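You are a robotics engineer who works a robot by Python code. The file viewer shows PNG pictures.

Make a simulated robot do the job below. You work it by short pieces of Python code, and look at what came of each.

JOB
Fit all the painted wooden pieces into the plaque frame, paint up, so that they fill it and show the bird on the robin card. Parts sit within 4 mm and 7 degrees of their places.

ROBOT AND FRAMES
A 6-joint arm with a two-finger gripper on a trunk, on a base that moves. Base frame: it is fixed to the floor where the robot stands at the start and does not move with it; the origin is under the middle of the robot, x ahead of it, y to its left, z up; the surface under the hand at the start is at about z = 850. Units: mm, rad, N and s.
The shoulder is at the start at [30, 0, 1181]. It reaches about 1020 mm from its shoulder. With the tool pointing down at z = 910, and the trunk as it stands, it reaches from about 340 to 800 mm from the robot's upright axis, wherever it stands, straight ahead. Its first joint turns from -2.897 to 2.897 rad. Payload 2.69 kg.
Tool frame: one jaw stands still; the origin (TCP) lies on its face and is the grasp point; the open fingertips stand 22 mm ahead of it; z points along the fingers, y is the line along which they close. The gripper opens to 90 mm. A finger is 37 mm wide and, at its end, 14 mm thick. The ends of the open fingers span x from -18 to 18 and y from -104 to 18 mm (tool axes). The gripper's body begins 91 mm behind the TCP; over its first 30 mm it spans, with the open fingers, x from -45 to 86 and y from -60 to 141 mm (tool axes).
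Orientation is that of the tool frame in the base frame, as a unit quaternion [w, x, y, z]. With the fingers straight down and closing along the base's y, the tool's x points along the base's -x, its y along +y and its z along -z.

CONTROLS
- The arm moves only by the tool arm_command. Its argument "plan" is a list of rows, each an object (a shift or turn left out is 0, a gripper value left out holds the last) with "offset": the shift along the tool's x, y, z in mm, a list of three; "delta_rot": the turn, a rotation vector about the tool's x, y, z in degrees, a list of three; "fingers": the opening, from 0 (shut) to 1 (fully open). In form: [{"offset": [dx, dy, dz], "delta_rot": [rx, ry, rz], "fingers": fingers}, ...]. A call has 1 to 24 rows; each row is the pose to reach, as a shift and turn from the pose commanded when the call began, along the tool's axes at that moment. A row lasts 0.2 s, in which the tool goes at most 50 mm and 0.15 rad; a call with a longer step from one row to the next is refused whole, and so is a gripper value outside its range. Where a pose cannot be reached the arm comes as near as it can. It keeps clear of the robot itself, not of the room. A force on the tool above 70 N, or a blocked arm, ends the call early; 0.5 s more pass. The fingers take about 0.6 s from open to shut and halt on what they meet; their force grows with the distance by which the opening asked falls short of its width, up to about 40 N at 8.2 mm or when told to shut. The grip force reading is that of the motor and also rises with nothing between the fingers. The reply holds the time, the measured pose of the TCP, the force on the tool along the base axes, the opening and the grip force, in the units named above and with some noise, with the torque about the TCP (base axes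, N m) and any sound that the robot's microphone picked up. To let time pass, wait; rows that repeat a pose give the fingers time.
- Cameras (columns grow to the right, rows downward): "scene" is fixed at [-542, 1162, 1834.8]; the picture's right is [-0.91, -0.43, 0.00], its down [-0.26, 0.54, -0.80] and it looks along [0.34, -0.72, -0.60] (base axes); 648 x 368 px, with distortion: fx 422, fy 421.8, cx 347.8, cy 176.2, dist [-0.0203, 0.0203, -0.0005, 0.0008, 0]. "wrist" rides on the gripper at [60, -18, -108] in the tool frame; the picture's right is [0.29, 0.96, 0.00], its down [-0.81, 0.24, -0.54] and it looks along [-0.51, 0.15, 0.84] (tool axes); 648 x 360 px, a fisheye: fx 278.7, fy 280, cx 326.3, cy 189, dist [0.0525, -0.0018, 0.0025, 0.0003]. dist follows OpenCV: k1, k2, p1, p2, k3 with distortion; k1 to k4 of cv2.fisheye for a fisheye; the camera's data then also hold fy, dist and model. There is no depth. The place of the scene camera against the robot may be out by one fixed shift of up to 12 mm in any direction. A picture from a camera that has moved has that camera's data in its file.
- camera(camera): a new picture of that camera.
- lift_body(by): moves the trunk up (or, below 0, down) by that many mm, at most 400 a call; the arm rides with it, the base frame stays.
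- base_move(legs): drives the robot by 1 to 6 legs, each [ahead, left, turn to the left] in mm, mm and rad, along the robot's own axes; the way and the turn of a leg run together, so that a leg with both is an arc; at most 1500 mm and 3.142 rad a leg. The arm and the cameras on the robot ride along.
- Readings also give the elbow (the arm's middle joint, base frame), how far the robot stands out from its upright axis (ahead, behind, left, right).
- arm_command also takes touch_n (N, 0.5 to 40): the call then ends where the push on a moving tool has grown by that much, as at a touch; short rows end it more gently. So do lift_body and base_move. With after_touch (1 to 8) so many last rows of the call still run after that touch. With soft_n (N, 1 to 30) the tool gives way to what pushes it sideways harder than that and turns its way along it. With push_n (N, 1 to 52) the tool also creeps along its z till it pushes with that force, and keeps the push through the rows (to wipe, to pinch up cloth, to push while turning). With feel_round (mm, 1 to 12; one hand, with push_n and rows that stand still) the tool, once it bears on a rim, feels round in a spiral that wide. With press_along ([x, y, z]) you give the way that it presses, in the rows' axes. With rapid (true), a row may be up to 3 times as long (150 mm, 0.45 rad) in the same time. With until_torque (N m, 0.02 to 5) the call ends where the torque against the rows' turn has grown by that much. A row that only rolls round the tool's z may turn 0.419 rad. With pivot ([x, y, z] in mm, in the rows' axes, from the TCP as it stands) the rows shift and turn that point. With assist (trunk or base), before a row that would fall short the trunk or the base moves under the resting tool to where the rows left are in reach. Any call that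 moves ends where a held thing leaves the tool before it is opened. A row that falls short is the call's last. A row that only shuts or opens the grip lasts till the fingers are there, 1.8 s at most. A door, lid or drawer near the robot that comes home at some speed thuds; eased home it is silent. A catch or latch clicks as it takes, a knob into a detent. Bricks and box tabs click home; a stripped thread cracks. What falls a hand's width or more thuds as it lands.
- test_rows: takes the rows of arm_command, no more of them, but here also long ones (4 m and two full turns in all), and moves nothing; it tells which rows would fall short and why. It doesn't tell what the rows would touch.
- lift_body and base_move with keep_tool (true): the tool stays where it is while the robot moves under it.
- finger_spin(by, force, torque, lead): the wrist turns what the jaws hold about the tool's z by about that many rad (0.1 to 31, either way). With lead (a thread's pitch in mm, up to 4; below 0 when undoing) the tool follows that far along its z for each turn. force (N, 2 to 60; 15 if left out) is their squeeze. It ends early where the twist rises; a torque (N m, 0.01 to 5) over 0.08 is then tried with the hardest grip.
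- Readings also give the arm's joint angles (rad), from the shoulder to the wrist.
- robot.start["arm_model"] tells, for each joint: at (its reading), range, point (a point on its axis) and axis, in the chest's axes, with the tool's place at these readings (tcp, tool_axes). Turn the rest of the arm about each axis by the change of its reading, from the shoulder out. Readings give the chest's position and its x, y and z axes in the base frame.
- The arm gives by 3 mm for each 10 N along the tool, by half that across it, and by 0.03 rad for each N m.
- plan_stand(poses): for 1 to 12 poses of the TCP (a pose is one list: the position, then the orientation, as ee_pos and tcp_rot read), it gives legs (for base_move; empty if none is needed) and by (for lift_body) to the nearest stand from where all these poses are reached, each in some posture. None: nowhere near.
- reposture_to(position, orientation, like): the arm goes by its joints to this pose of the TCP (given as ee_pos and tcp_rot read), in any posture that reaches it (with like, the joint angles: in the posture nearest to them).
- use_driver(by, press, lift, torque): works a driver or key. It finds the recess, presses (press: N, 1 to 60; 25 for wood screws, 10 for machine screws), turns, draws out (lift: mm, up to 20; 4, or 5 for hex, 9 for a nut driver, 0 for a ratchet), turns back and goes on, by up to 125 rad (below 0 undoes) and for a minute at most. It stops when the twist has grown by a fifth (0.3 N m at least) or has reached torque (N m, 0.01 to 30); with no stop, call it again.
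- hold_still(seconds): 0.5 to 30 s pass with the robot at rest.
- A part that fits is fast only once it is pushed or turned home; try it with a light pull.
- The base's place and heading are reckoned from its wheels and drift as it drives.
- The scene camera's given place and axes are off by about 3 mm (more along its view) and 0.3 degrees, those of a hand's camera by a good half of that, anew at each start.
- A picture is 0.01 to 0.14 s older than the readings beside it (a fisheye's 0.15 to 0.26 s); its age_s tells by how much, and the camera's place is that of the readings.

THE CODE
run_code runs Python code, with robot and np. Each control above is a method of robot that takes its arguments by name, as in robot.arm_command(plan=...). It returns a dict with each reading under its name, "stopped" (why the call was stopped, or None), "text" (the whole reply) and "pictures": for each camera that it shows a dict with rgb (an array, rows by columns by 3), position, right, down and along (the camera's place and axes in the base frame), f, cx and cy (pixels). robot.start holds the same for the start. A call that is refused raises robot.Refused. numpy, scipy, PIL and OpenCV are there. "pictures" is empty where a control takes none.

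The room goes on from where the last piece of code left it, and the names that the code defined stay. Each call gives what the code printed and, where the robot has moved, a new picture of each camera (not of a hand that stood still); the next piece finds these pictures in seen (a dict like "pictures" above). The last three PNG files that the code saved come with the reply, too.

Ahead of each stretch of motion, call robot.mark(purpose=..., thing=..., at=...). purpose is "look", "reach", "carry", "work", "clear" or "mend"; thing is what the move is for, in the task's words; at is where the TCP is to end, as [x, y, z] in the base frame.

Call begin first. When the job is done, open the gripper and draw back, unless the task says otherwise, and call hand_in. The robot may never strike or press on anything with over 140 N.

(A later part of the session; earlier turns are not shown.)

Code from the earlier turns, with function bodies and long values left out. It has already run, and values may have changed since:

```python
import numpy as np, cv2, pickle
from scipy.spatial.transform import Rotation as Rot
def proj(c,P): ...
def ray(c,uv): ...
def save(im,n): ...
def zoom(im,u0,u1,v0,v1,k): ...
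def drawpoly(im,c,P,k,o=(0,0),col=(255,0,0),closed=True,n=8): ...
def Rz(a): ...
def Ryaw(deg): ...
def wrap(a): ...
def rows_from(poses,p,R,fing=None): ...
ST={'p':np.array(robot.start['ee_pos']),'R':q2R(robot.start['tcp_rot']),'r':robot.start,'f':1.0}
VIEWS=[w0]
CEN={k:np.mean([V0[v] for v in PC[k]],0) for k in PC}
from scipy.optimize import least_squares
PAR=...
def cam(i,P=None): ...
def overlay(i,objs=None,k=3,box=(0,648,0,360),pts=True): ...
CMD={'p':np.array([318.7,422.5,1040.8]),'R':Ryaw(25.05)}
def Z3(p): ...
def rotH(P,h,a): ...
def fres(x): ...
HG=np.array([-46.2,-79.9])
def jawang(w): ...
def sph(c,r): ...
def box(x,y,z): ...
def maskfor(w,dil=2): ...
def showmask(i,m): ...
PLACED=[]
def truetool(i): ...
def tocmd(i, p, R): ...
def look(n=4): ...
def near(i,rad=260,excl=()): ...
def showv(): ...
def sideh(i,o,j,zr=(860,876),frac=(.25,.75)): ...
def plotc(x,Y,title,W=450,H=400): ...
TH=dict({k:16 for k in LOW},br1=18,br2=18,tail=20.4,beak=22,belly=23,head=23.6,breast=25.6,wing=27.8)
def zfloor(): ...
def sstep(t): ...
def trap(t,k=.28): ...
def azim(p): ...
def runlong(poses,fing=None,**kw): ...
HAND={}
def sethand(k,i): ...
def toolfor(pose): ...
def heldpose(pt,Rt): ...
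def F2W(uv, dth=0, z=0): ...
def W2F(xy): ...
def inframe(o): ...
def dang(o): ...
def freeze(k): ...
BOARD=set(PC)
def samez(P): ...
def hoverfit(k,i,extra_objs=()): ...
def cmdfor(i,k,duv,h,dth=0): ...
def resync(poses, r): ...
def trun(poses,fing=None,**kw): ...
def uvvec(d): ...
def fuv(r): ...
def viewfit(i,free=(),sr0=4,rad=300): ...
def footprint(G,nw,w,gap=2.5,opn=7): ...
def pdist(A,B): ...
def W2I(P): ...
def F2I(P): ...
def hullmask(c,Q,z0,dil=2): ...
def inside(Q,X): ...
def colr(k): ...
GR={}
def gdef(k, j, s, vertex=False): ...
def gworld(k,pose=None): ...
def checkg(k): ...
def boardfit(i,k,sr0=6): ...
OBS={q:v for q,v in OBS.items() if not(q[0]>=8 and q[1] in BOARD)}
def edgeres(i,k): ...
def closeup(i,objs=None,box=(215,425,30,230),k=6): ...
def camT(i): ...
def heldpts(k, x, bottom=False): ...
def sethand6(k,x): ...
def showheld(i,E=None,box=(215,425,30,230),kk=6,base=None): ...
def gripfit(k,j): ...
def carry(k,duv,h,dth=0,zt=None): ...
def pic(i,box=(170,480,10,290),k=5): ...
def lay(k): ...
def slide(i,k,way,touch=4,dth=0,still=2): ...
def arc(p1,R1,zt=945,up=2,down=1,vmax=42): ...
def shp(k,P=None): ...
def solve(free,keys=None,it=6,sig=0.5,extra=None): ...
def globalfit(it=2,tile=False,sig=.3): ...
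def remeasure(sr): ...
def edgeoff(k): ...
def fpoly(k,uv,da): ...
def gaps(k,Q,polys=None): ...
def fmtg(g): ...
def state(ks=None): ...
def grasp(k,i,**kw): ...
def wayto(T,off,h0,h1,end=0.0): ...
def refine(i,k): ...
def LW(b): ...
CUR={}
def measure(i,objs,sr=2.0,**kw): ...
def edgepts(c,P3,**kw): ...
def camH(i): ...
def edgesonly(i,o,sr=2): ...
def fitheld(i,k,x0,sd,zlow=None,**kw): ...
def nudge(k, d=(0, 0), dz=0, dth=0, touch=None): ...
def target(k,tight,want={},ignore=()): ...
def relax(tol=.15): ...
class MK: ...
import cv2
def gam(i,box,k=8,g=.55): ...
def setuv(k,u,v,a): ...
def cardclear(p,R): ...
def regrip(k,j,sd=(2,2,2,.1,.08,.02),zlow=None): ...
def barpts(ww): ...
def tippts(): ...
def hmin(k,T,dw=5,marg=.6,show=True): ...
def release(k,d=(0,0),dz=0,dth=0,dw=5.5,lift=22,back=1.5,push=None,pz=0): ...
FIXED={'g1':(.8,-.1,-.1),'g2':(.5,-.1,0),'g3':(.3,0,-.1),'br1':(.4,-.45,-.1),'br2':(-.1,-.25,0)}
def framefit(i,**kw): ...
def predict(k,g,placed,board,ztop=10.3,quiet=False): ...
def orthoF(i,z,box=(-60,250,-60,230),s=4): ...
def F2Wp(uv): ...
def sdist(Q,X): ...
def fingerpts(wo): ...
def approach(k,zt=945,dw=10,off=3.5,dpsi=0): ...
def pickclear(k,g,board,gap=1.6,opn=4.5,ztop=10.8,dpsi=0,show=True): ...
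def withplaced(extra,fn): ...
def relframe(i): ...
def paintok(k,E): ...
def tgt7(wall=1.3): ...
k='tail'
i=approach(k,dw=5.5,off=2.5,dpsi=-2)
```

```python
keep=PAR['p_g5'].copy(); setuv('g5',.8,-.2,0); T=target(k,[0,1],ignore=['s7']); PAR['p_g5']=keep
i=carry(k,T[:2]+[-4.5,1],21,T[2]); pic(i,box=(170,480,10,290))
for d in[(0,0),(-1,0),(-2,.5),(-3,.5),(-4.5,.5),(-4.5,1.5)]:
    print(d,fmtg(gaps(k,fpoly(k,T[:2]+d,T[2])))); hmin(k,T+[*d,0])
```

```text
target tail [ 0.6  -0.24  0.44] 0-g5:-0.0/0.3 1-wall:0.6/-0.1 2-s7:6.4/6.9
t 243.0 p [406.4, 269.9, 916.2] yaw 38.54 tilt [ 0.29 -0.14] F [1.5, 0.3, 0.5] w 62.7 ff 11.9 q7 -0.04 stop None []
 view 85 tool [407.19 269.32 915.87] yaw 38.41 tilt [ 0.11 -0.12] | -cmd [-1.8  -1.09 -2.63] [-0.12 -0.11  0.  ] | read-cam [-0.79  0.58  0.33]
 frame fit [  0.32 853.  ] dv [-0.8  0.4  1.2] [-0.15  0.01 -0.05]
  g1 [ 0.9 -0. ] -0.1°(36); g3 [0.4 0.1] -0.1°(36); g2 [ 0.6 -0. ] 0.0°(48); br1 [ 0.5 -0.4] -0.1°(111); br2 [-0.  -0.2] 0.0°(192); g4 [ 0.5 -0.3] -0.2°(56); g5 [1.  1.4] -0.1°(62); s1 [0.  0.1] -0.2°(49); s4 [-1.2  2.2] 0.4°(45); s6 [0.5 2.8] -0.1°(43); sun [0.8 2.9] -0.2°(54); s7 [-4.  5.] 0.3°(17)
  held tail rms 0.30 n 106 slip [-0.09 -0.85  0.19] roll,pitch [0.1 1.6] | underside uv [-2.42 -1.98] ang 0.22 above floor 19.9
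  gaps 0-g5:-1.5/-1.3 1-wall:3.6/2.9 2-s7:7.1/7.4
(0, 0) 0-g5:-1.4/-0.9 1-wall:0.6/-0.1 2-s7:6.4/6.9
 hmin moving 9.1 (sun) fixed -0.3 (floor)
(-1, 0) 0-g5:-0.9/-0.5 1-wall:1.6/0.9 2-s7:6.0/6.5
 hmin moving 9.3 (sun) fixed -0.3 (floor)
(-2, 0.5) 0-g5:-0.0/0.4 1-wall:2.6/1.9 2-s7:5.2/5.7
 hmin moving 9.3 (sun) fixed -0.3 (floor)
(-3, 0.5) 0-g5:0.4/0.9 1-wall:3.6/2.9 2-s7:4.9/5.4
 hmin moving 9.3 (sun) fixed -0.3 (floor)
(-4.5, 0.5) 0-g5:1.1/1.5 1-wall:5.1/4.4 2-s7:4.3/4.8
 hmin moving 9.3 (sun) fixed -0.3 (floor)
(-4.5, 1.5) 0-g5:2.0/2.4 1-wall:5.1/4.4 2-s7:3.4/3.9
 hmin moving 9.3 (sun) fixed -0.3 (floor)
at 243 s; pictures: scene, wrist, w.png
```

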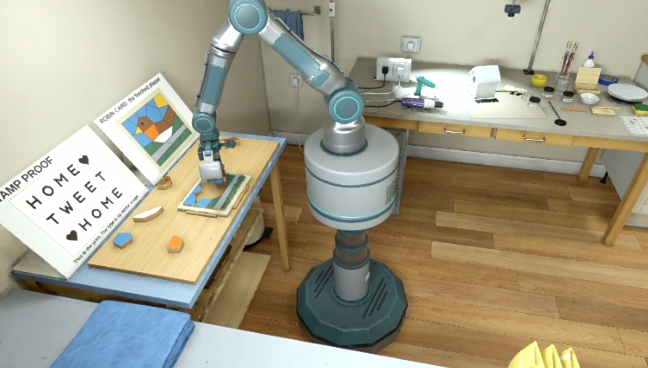

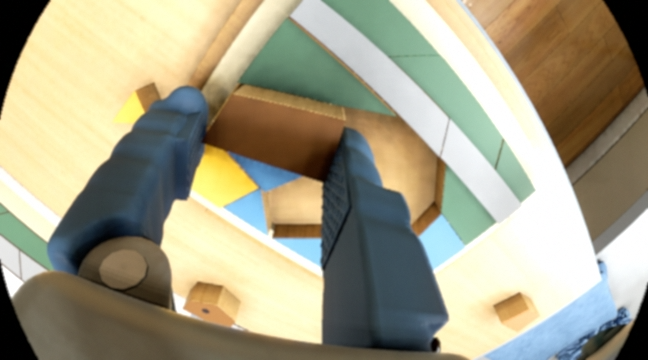

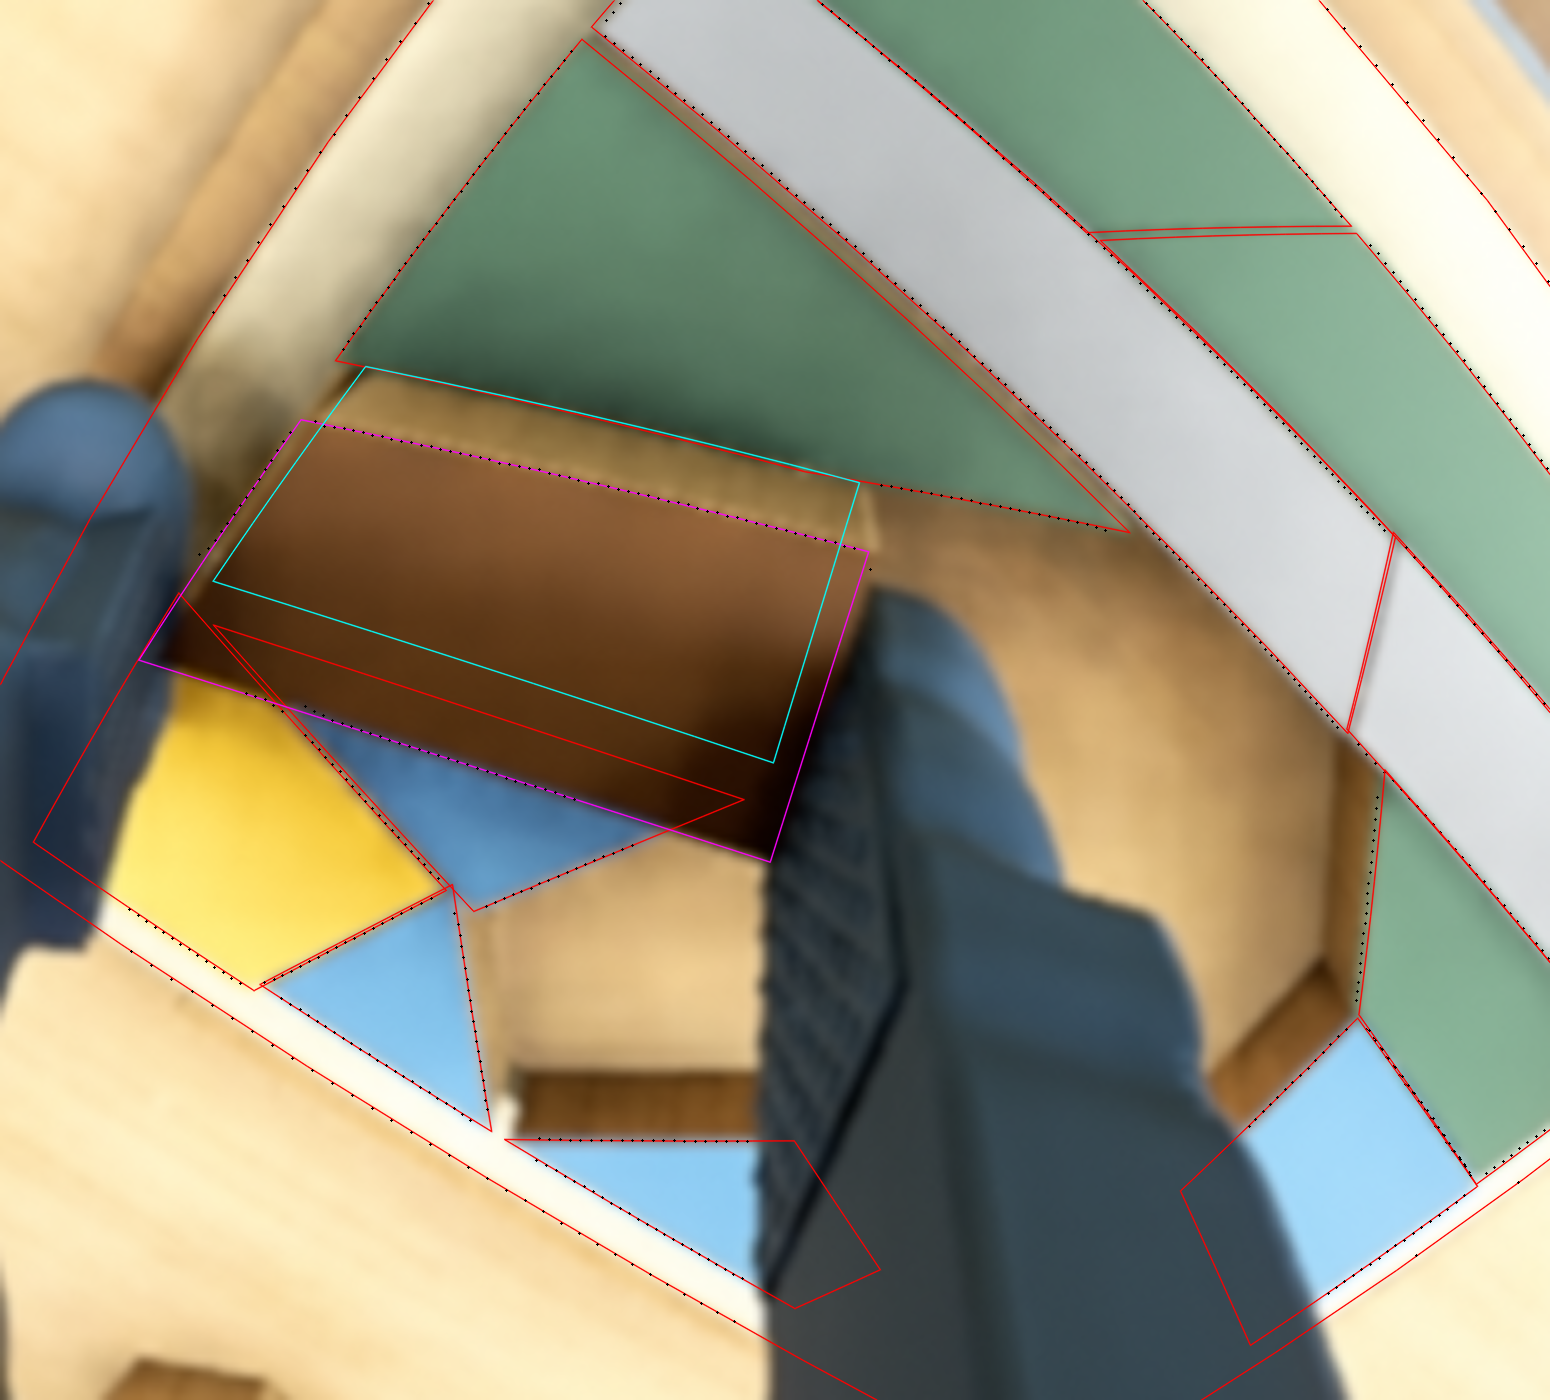

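```python
HAND['x'][1]+=.9; HAND['x'][5]=np.radians(1); sethand6(k,HAND['x']); HSD=np.array([.5,.03,.25,.003,.01,.008]); framefit(i)
a=T[2]-.1
way=[((-3.6,.2),19,a),((-4,1.4),16.5,a),((-4,1.4),12.5,a),((-3.6,1.0),10.5,a),((-2,0),10,a),((-.8,-.9),9.8,a),((-.4,-1.1),9.8,a)]
i=slide(i,k,way,still=1); pic(i)
```

```text
frame fit [  0.32 852.  ] dv [-0.8  0.4  1.2] [-0.14  0.03 -0.05]
  g1 [ 0.9 -0. ] -0.1°(36); g3 [0.4 0.1] -0.1°(36); g2 [ 0.6 -0. ] 0.0°(48); br1 [ 0.5 -0.4] -0.1°(111); br2 [-0.  -0.2] 0.0°(192); g4 [ 0.5 -0.3] -0.2°(56); g5 [1.  1.4] -0.2°(62); s1 [0.  0.1] -0.2°(49); s4 [-1.2  2.2] 0.4°(45); s6 [0.5 2.8] -0.2°(42); sun [0.8 2.8] -0.2°(54); s7 [-4.  5.] 0.3°(17)
  held tail rms 0.45 n 98 slip [ 0.08 -0.   -0.19] roll,pitch [-0.   1.1] | underside uv [-3.29 -2.11] ang 0.20 above floor 19.8
  gaps 0-g5:-1.2/-0.9 1-wall:4.5/3.7 2-s7:6.9/7.1
t 244.8 p [409.0, 265.8, 908.4] yaw 38.54 tilt [-0.11  0.32] F [-0.4, 0.1, 0.1] w 62.7 ff 12.2 q7 -0.073 stop None []
  F uvz [-0.19 -0.36  0.1 ] T [0.03, 0.0, -0.02]
 view 86 tool [410.28 265.03 906.63] yaw 38.41 tilt [-0.15  0.25] | -cmd [-0.34 -2.78 -2.  ] [-0.01  0.07 -0.14] | read-cam [-1.28  0.77  1.77]
 frame fit [  0.31 859.  ] dv [-0.9 -0.1  1. ] [ 0.05  0.06 -0.04]
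  g1 [ 0.9 -0. ] -0.1°(35); g3 [0.4 0.1] -0.1°(40); g2 [ 0.6 -0. ] 0.0°(48); br1 [ 0.5 -0.4] -0.1°(108); br2 [-0.  -0.2] 0.0°(203); g4 [ 0.5 -0.3] -0.2°(56); g5 [1.4 0. ] -0.0°(69); s1 [0.  0.1] -0.2°(53); s4 [-1.4  2.2] 0.5°(39); s6 [0.7 2.7] -0.2°(43); sun [0.9 2.8] -0.1°(65)
  held tail rms 0.29 n 106 slip [-0.1   0.01 -0.04] roll,pitch [-0.1  0.4] | underside uv [ 1.59 -0.2 ] ang 0.41 above floor 10.4
  gaps 0-g5:-0.4/-0.0 1-wall:-0.4/-1.1 2-s7:6.7/7.1
at 245 s; pictures: scene, wrist, w.png
```

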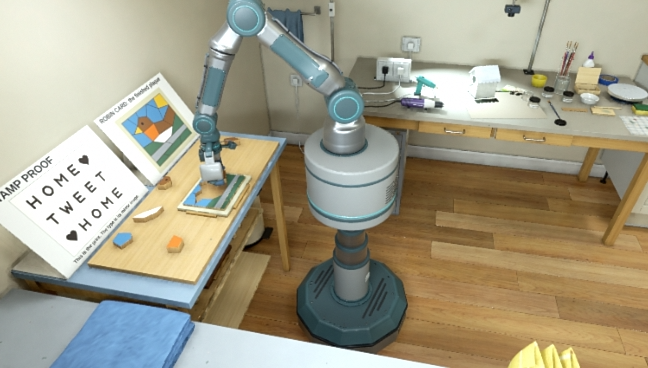

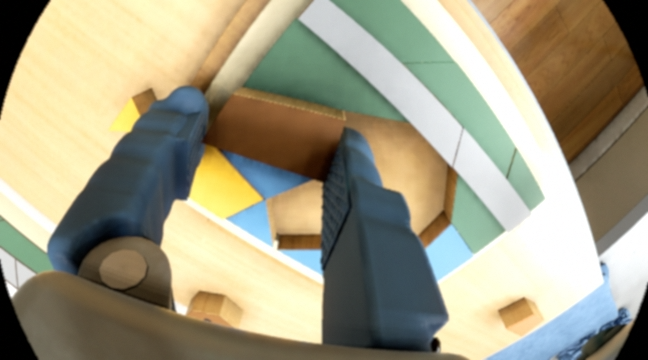

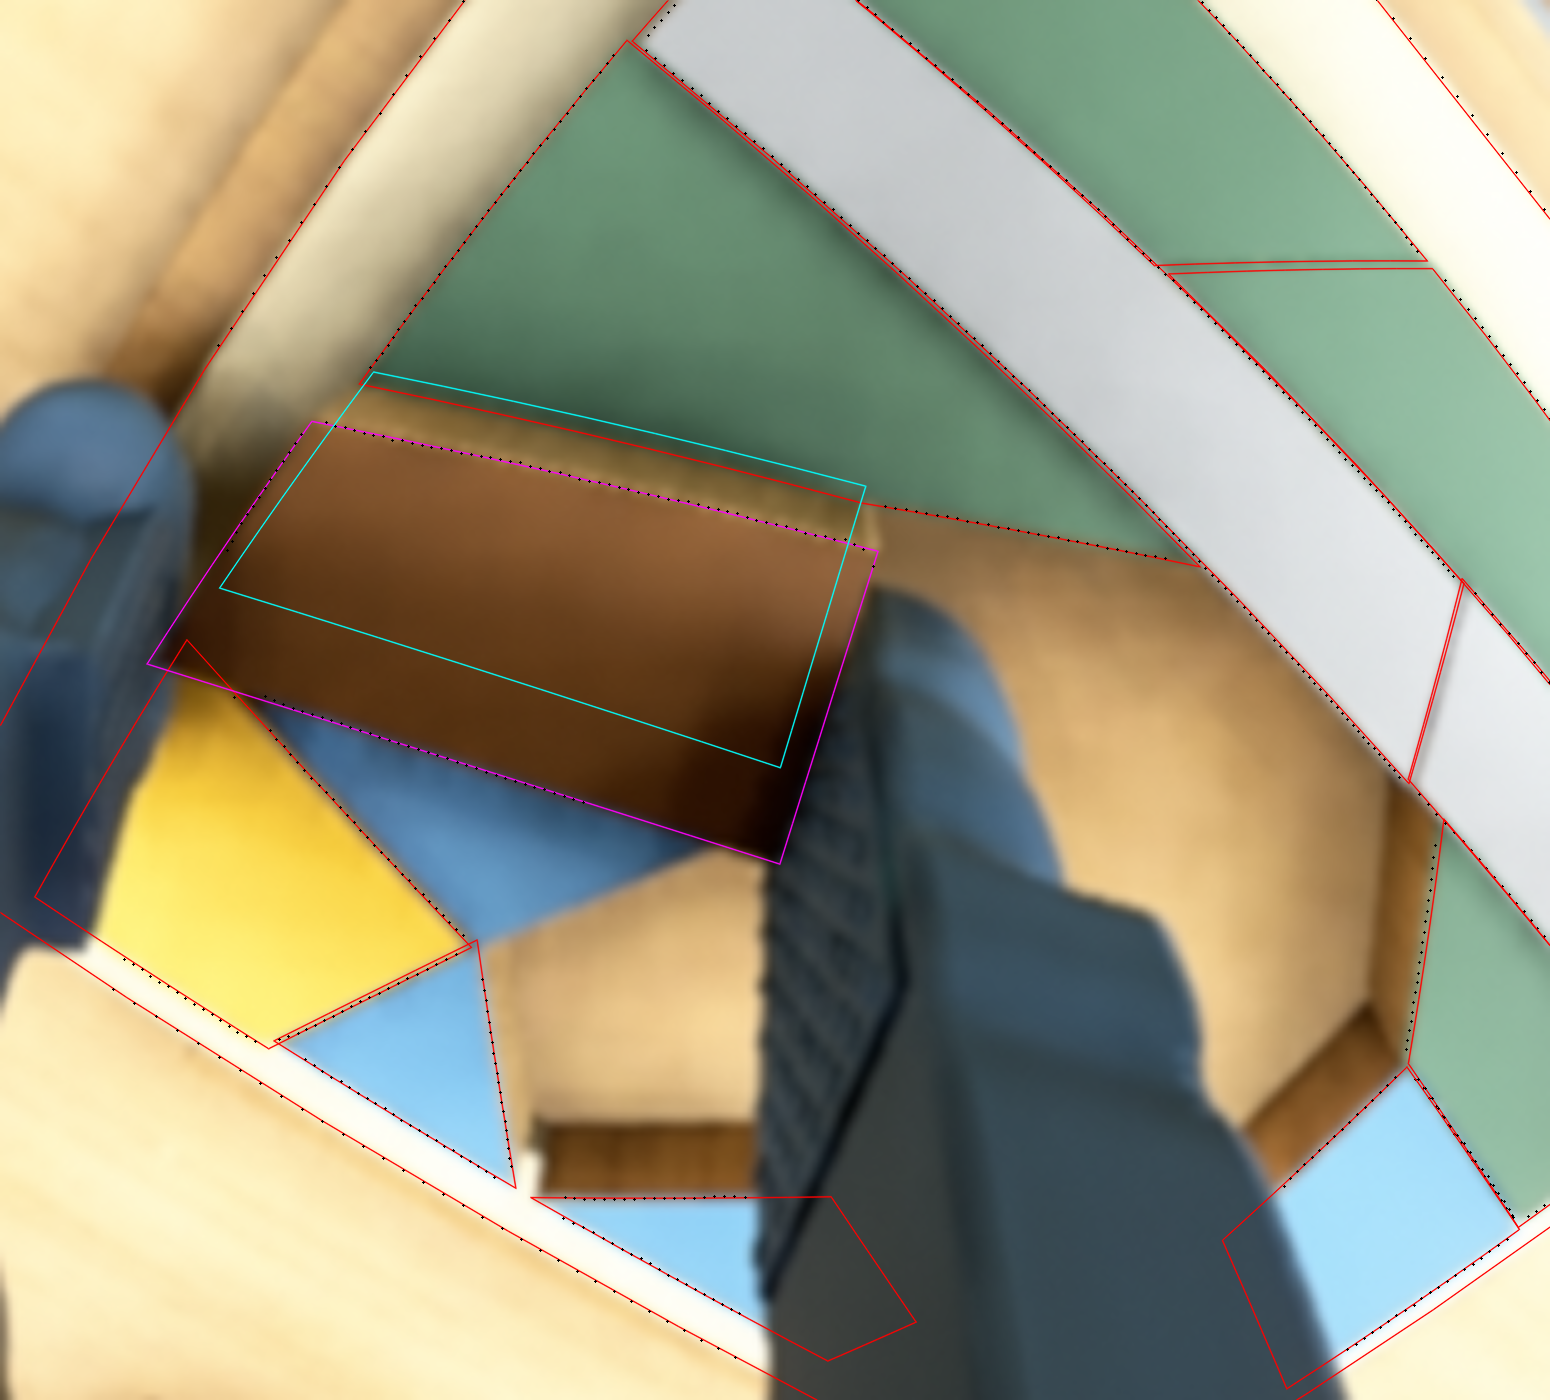

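```python
setuv('s7',.3,3.5,.3)
i=release(k,(-2.3,-.9),push=(2.4,.7)); pic(i); state(['g5','sun','s7','tail'])
```

```text
t 247.0 p [410.1, 265.9, 907.8] yaw 38.54 tilt [-0.18  0.18] F [-0.6, 0.9, 0.5] w 67.9 ff 0.0 q7 -0.068 stop None []
  F uvz [-1.02 -0.36  0.5 ]
t 248.4 p [408.8, 267.1, 931.2] yaw 38.43 tilt [0.07 0.15] F [0.4, 0.0, 0.1] w 67.9 ff 0.1 q7 -0.061 stop None []
 view 87 tool [409.18 266.54 931.61] yaw 38.49 tilt [-0.17  0.13] | -cmd [-0.33 -2.3   0.98] [-0.13  0.09 -0.07] | read-cam [-0.38  0.56 -0.41]
 frame fit [  0.28 981.  ] dv [-0.8  0.  -1.4] [ 0.09 -0.05 -0.14]
  g1 [ 0.9 -0. ] -0.1°(34); g3 [0.4 0.1] -0.1°(35); g2 [ 0.6 -0. ] 0.0°(45); br1 [ 0.5 -0.4] -0.1°(105); br2 [-0.  -0.2] 0.0°(181); g4 [ 0.5 -0.3] -0.2°(54); g5 [ 1.4 -0.1] -0.0°(56); s1 [0.  0.1] -0.2°(51); s4 [-1.3  2.1] 0.4°(36); s6 [0.6 2.6] -0.2°(42); sun [0.6 2.8] -0.1°(96); s7 [0.8 5. ] 0.3°(64); tail [ 0.8 -1.5] 0.4°(68)
 frame fit [  0.27 983.  ] dv [-0.8  0.  -1.4] [ 0.08 -0.06 -0.14]
  g1 [ 0.9 -0. ] -0.1°(34); g3 [0.4 0.1] -0.1°(35); g2 [ 0.6 -0. ] 0.0°(45); br1 [ 0.5 -0.4] -0.1°(105); br2 [-0.  -0.2] 0.0°(181); g4 [ 0.5 -0.3] -0.2°(54); g5 [ 1.3 -0.1] -0.0°(56); s1 [0.  0.1] -0.2°(51); s4 [-1.3  2.2] 0.4°(37); s6 [0.6 2.7] -0.2°(41); sun [0.5 2.9] -0.0°(96); s7 [1.  5.2] 0.2°(66); tail [ 0.7 -1.6] 0.4°(69)
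   g5 [ 1.3 -0.1] -0.0° 0-br2:0.4/0.1 1-wall:0.0/-0.2 2-tail:-0.7/-1.1
   sun [0.5 2.9] -0.0° 0-s7:-2.0/-2.0 1-wall:0.2/0.3 2-wall:-0.2/0.1 3-s6:-0.0/0.1
   s7 [1.  5.2] 0.2° 0-tail:6.6/6.1 1-sun:-2.0/-2.0
   tail [ 0.7 -1.6] 0.4° 0-g5:-1.1/-0.7 1-wall:0.4/-0.2 2-s7:6.1/6.6
at 248 s; pictures: scene, wrist, w.png
```

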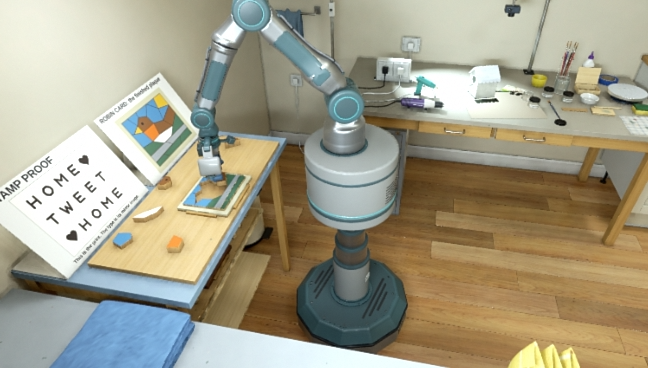

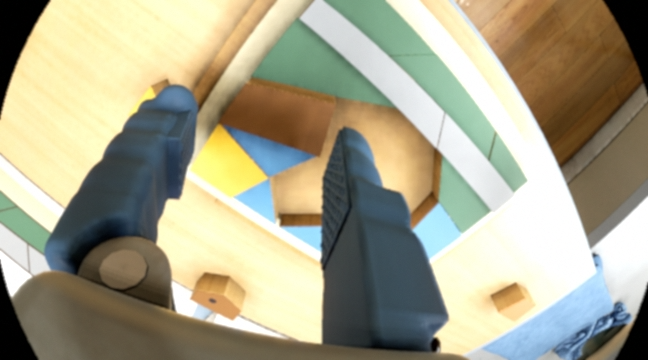

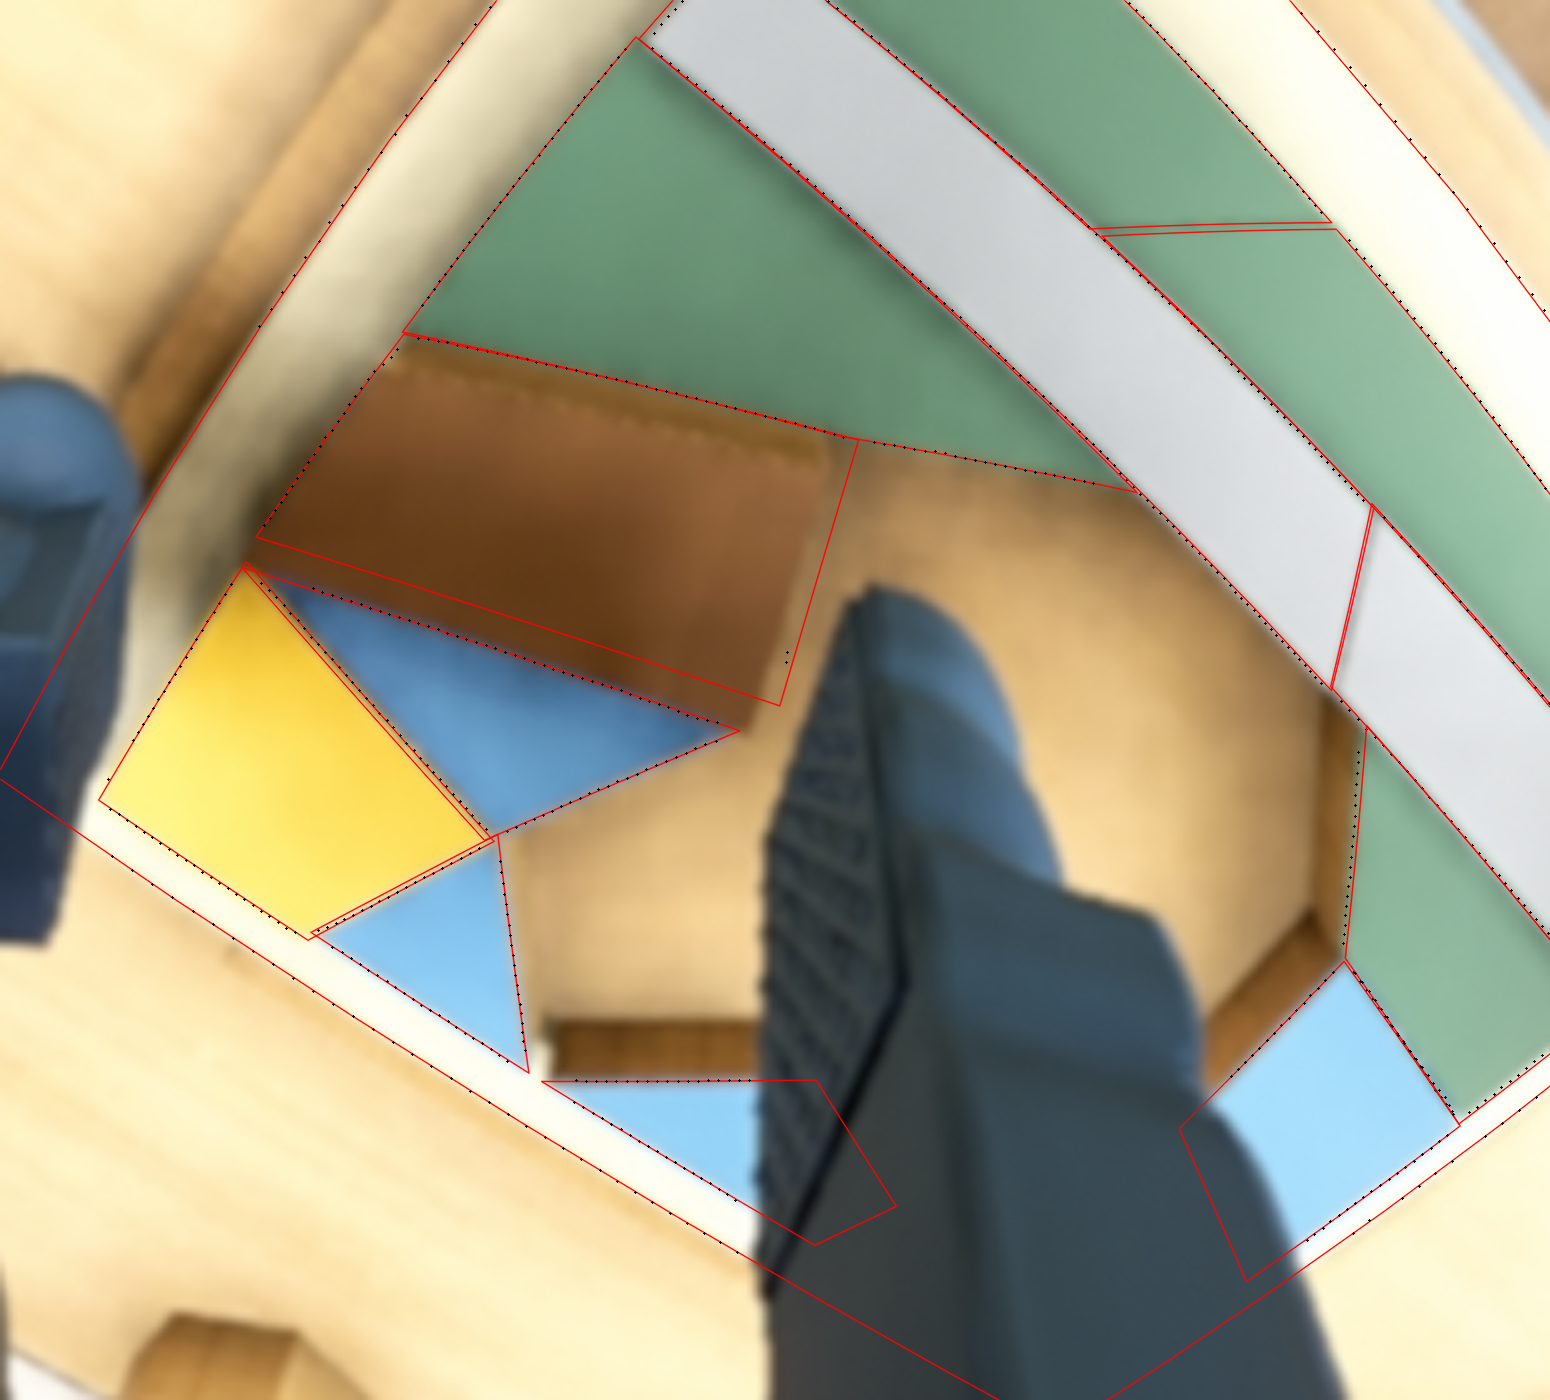

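```python
def tiltfit(i,k,seed=None,sr=(4,2.5,1.5),sd=(3,3,4,.1,.15,.15),show=True):
    # full pose of a placed piece's painted face from one view
    c=cam(i); L=shp(k); p=PAR['p_'+k].copy() if seed is None else F2W(CEN[k]+seed[:2],np.radians(seed[2]),zfloor()+TH[k])
    x0=np.r_[p[:2],p[3],p[2],0,0]; x=x0.copy()
    def pts(x): return np.c_[L,np.zeros(len(L))]@(Rot.from_rotvec([x[4],x[5],0]).as_matrix()@Rz(x[3])).T+x[:3]
    CUR['k']=k
    for s in sr:
        E=edgepts(c,pts(x),sr=s,mask=VIEWS[i]['mask']); E=E[paintok(k,E)]; jj=E[:,0].astype(int); rr=ray(c,E[:,1:3])
        def res(x,pri=True):
            Q=pts(x)-c['position']; N=np.cross(Q,np.roll(Q,-1,0)); N/=np.linalg.norm(N,axis=1)[:,None]; r=(N[jj]*rr).sum(1)*279
            if not pri: return r
            return np.r_[np.sign(r)*np.sqrt(np.log1p((r/.4)**2))*.93,(x-x0)/np.array(sd)]
        so=least_squares(res,x,x_scale=[1,1,1,.02,.02,.02]); x=so.x
    CUR['k']=None; Q=pts(x)
    print(k,'uv',(W2F(x[:2])-CEN[k]).round(1),'ang %.1f'%wrap(np.degrees(x[3]-PAR['fr'][2])),'corner heights over nominal',(Q[:,2]-zfloor()-TH[k]).round(1),'rms %.2f'%np.sqrt(np.mean(res(x,False)**2)),np.bincount(jj),'sd z',np.sqrt(np.diag(np.linalg.inv(so.jac.T@so.jac)))[2].round(1))
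    if show:
        q=proj(c,Q); b=(max(0,int(q[:,0].min())-25),int(q[:,0].max())+25,max(0,int(q[:,1].min())-25),int(q[:,1].max())+25); im=zoom(c['rgb'],*b,8); o0=np.array([b[0],b[2]]); drawpoly(im,c,Q,8,o0)
        for q in E[:,1:3]: cv2.circle(im,tuple(np.round((q-o0+.5)*8-.5).astype(int)),1,(0,0,0),-1)
        save(im,'w.png')
    return x
x=tiltfit(i,'tail',np.array([1.5,3.2,.4]),sd=(3,3,.01,.1,.0001,.0001),show=False)
x=tiltfit(i,'tail',np.array([1.5,3.2,.4]))
```

```text
tail uv [0.8 3.3] ang -0.2 corner heights over nominal [-0. -0. -0. -0.] rms 0.33 [ 5 22 51 25] sd z 0.0
tail uv [0.9 3.3] ang 0.3 corner heights over nominal [ 0.4 -1.  -1.1  0.7] rms 0.27 [ 5 22 51 25] sd z 0.4
at 248 s; pictures: w.png
```

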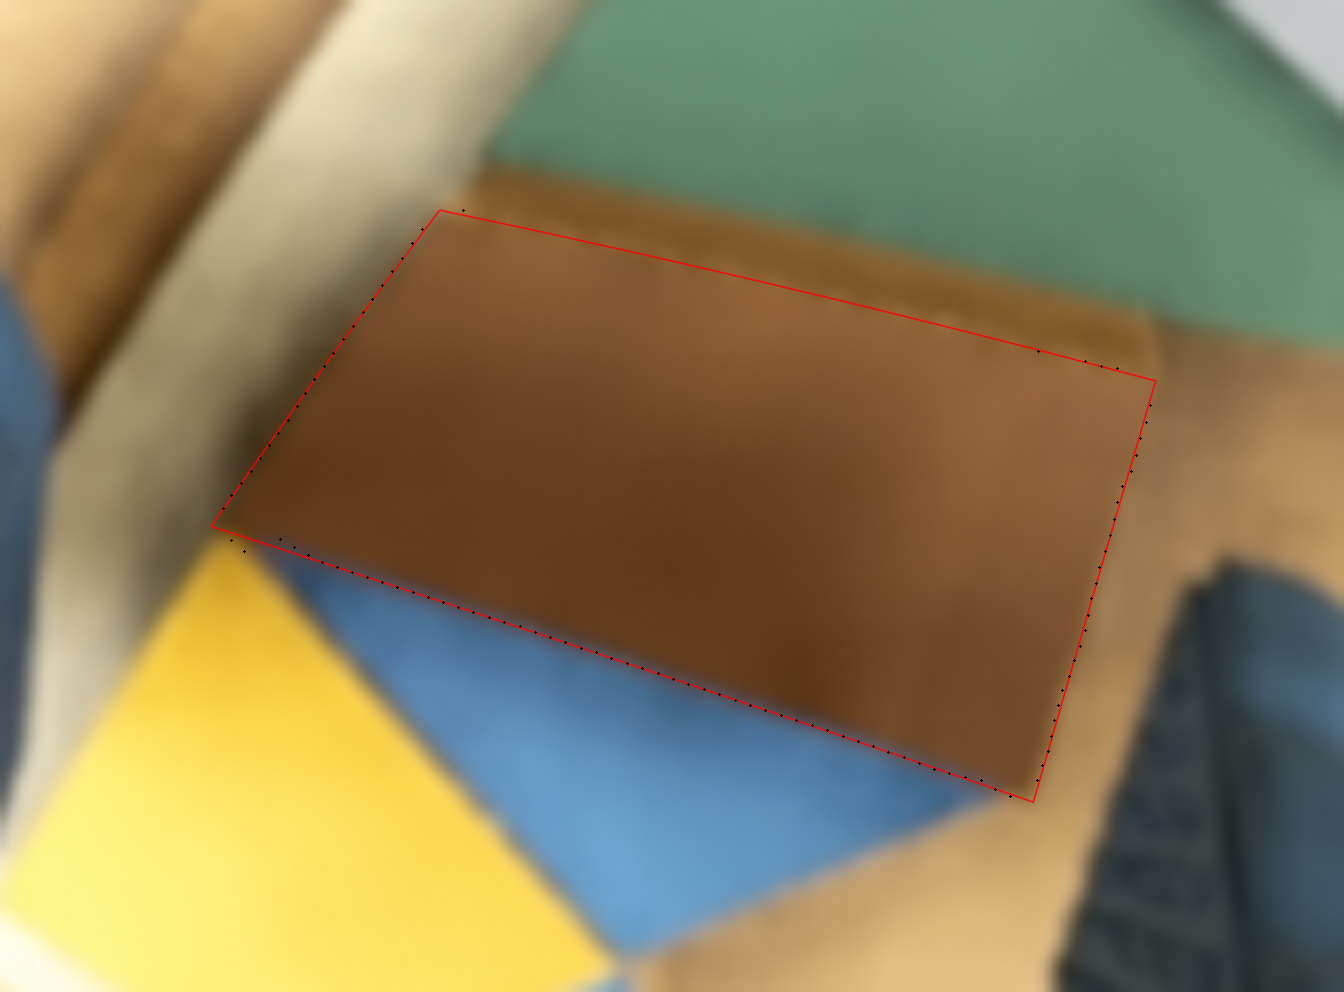

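```python
setuv('tail',.8,3.3,0); setuv('s7',.6,3.6,.2); setuv('g5',1.1,-.1,0); FIXED['g5']=(1.1,-.1,0); FIXED['tail']=(.8,3.3,0); setuv('sun',.8,2.9,-.15)
framefit(i,free=['s7']); state(['s7','tail'])
for g in[(0,14),(0,10),(4,19),(4,21),(1,18,True),(2,18,True),(3,30,True)]: predict('s5',g,PLACED,BOARD,ztop=9.8)
for g in[(0,14),(4,19)]:
    GR['s5']=g; G,psi,nw,w=gworld('s5')
    for z in(916,889.5):
        rows=rows_from([(np.r_[G,z],Ryaw(psi))],CMD['p'],CMD['R'],None)
        r=robot.test_rows(plan=rows); print(g,z,r['text'][:300])
```

```text
frame fit [   0.3 1017. ] dv [-0.8  0.3 -1.3] [ 0.02 -0.03 -0.16]
  g1 [ 0.9 -0. ] -0.1°(34); g3 [0.4 0.1] -0.1°(35); g2 [ 0.6 -0. ] 0.0°(45); br1 [ 0.5 -0.4] -0.1°(106); br2 [-0.  -0.2] 0.0°(180); g4 [ 0.5 -0.3] -0.2°(54); g5 [ 1.1 -0.1] 0.0°(103); s1 [0.  0.1] -0.2°(51); s4 [-1.3  2.2] 0.4°(37); s6 [0.6 2.7] -0.2°(42); sun [0.8 2.9] -0.2°(93); s7 [0.3 3.7] 0.2°(22); tail [0.8 3.3] 0.0°(102)
   s7 [0.3 3.7] 0.2° 0-tail:0.8/0.7 1-sun:-0.3/-0.2
   tail [0.8 3.3] 0.0° 0-g5:3.3/3.3 1-wall:0.4/-0.5 2-s7:0.7/0.8
s5     (0, 14)        w 58 | pick r 787 q7 -156 fixed belly 47 moving belly 128 card 52 | place q7  -50 turn  106 h moving 8.4 s6 fixed 0.0 floor
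s5     (0, 10)        w 58 | pick r 784 q7 -156 fixed belly 47 moving belly 128 card 56 | place q7  -50 turn  106 h moving 8.0 s6 fixed 0.0 floor
s5     (4, 19)        w 55 | pick r 775 q7  -91 fixed belly 48 moving belly 92 card 26 | place q7   15 turn  106 h moving 13.7 tail fixed 0.0 floor
s5     (4, 21)        w 55 | pick r 775 q7  -91 fixed belly 47 moving belly 91 card 25 | place q7   15 turn  106 h moving 13.7 tail fixed 0.0 floor
s5     (1, 18, True)  w 53 | pick r 774 q7  -58 fixed belly 72 moving belly 68 card 33 | place q7   46 turn  104 h moving 14.2 tail fixed 16.0 s4
s5     (2, 18, True)  w 55 | pick r 775 q7 -125 fixed belly 41 moving belly 111 card 50 | place q7  -18 turn  106 h moving 11.7 sun fixed 0.0 floor
s5     (3, 30, True)  w 56 | pick r 815 q7  144 fixed belly 53 moving belly 85 card -27 | place q7 -113 turn -257 h moving 9.4 s4 fixed 20.2 tail
(0, 14) 916 every row is in reach
(0, 14) 889.5 every row is in reach
(4, 19) 916 every row is in reach
(4, 19) 889.5 every row is in reach
at 248 s; pictures: scene, wrist
```

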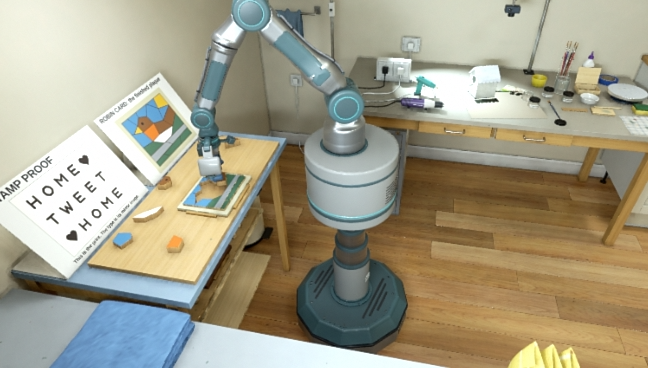

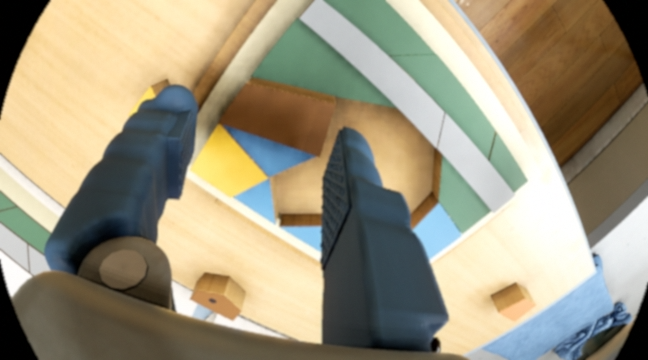

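```python
src=open('/tmp/_g2.py').read().replace('dpsi=0,touch=7):','dpsi=0,touch=7,tilt=0):').replace('Ryaw(psi+dpsi))','Ryaw(psi+dpsi)@Rot.from_rotvec([np.radians(tilt),0,0]).as_matrix())')
open('/tmp/_g3.py','w').write(src); exec(compile(src,'/tmp/_g3.py','exec'))
k='s5'; GR[k]=(0,14)
i=approach(k,dw=8,off=3); refine(i,k); save(overlay(i),'w.png')
```

```text
t 254.0 p [515.0, 590.2, 916.8] yaw -154.71 tilt [0.11 0.03] F [0.4, -0.4, 0.5] w 65.9 ff 0.1 q7 -2.7 stop None []
 view 88 tool [518.68 593.55 916.9 ] yaw -154.79 tilt [0.25 0.15] | -cmd [2.03 0.9  0.12] [ 0.15 -0.25 -0.06] | read-cam [-3.68 -3.35 -0.1 ]
 fit [   0.27 2020.  ] s5 pts 146 edge res mm {0: -0.01, 1: -0.02, 2: -0.01, 3: 0.0, 4: -0.11} moved [-0.2  -0.07  0.15] dv [-0.3 -1.4  0.3]
 in tool [[-15.7, -4.1, 36.0], [23.8, -4.1, 36.2], [27.8, -41.5, 36.3], [-6.6, -62.2, 36.1], [-27.0, -27.6, 36.0]]
 global [   0.23 8897.  ] fd [190.01 152.08 220.68 183.05] s5 {0: -0.0, 1: -0.0, 2: -0.0, 3: 0.01, 4: 0.01} top 16.1 edge off [[0.4, 0.4], [-0.1, -0.3], [0.2, 0.1], [-0.2, 0.1], [-0.2, -0.0]]
at 254 s; pictures: scene, wrist, w.png
```

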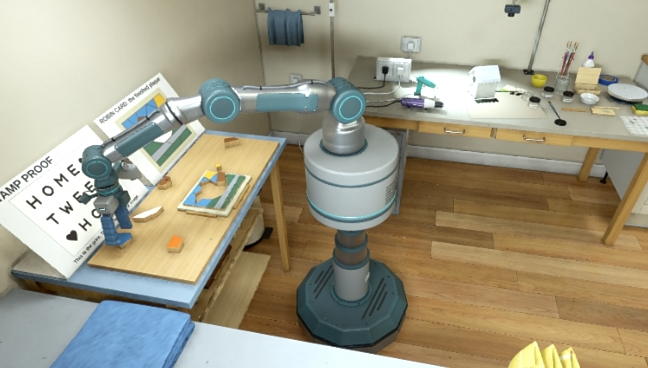

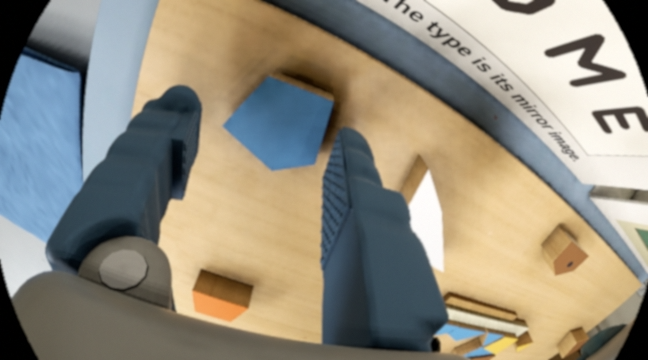

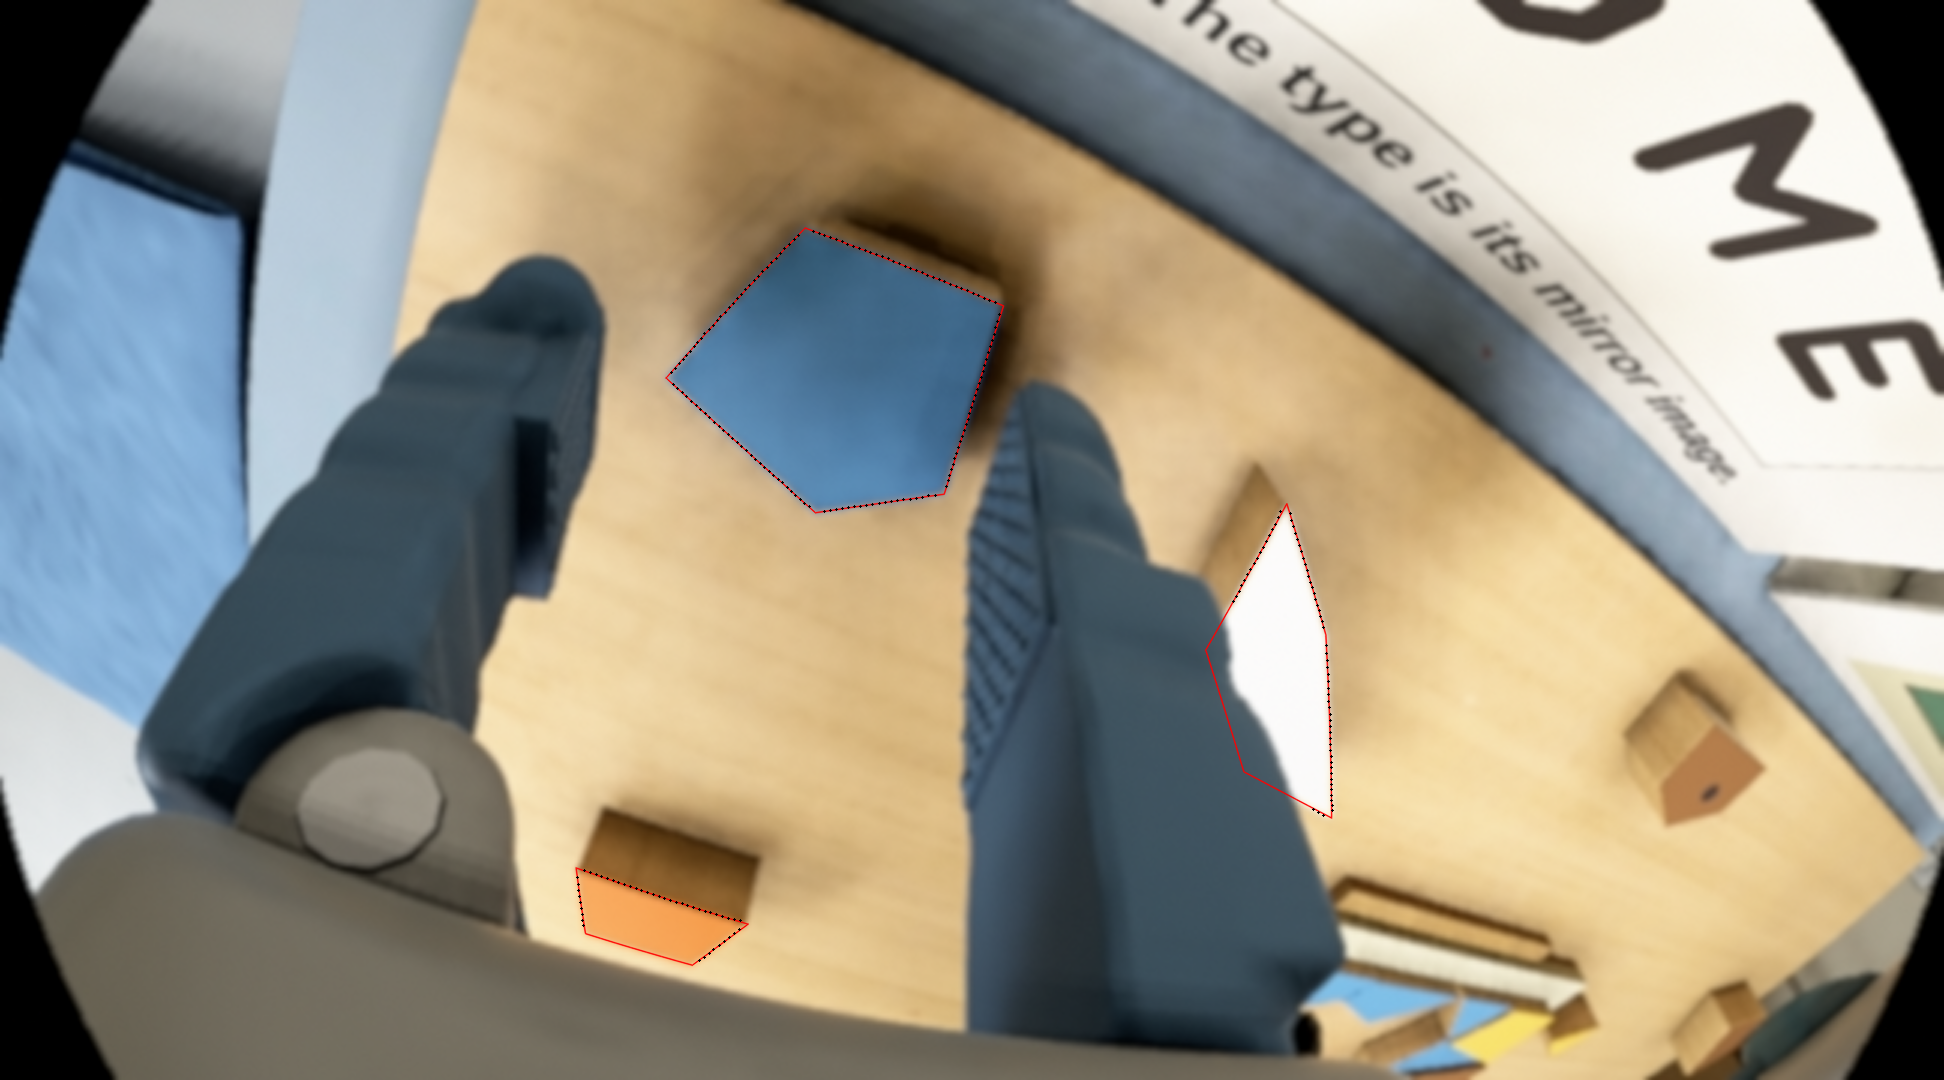

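```python
GR[k]=(0,13)
j=grasp(k,i,ztop=10.5,gap=1.8,sq=4,tilt=-2)
if j is not None: save(showheld(j,HAND['E'],box=(190,400,30,230)),'w.png')
```

```text
t 256.3 p [513.6, 592.4, 891.1] yaw -154.93 tilt [ 0.94 -2.14] F [0.4, -0.1, 0.0] w 56.8 ff 12.3 q7 -2.669 stop None []
 view 89 tool [514.8  593.56 890.5 ] yaw -154.80 tilt [ 1.01 -2.1 ] | -cmd [ 1.34 -0.08 -0.75] [-0.1  -0.36 -0.3 ] | read-cam [-1.2  -1.16  0.6 ]
 held [  0.32 135.  ] {0: -0.09, 1: 0.01, 2: -0.09, 3: 0.02, 4: 0.01} in tool [[-11.5, 1.0, 9.9], [27.9, 0.5, 9.8], [31.6, -36.8, 8.3], [-2.9, -57.0, 7.5], [-23.1, -22.7, 8.9]]
 grip: rms 0.40 n 138 t [ -1.67 -17.82  -9.13] roll,pitch [-2.1 -0. ] sd [0.07 0.05 0.17] [0.1 0.3 0.2] top z [9.8 9.8 8.4 7.7 8.9]
at 256 s; pictures: scene, wrist, w.png
```

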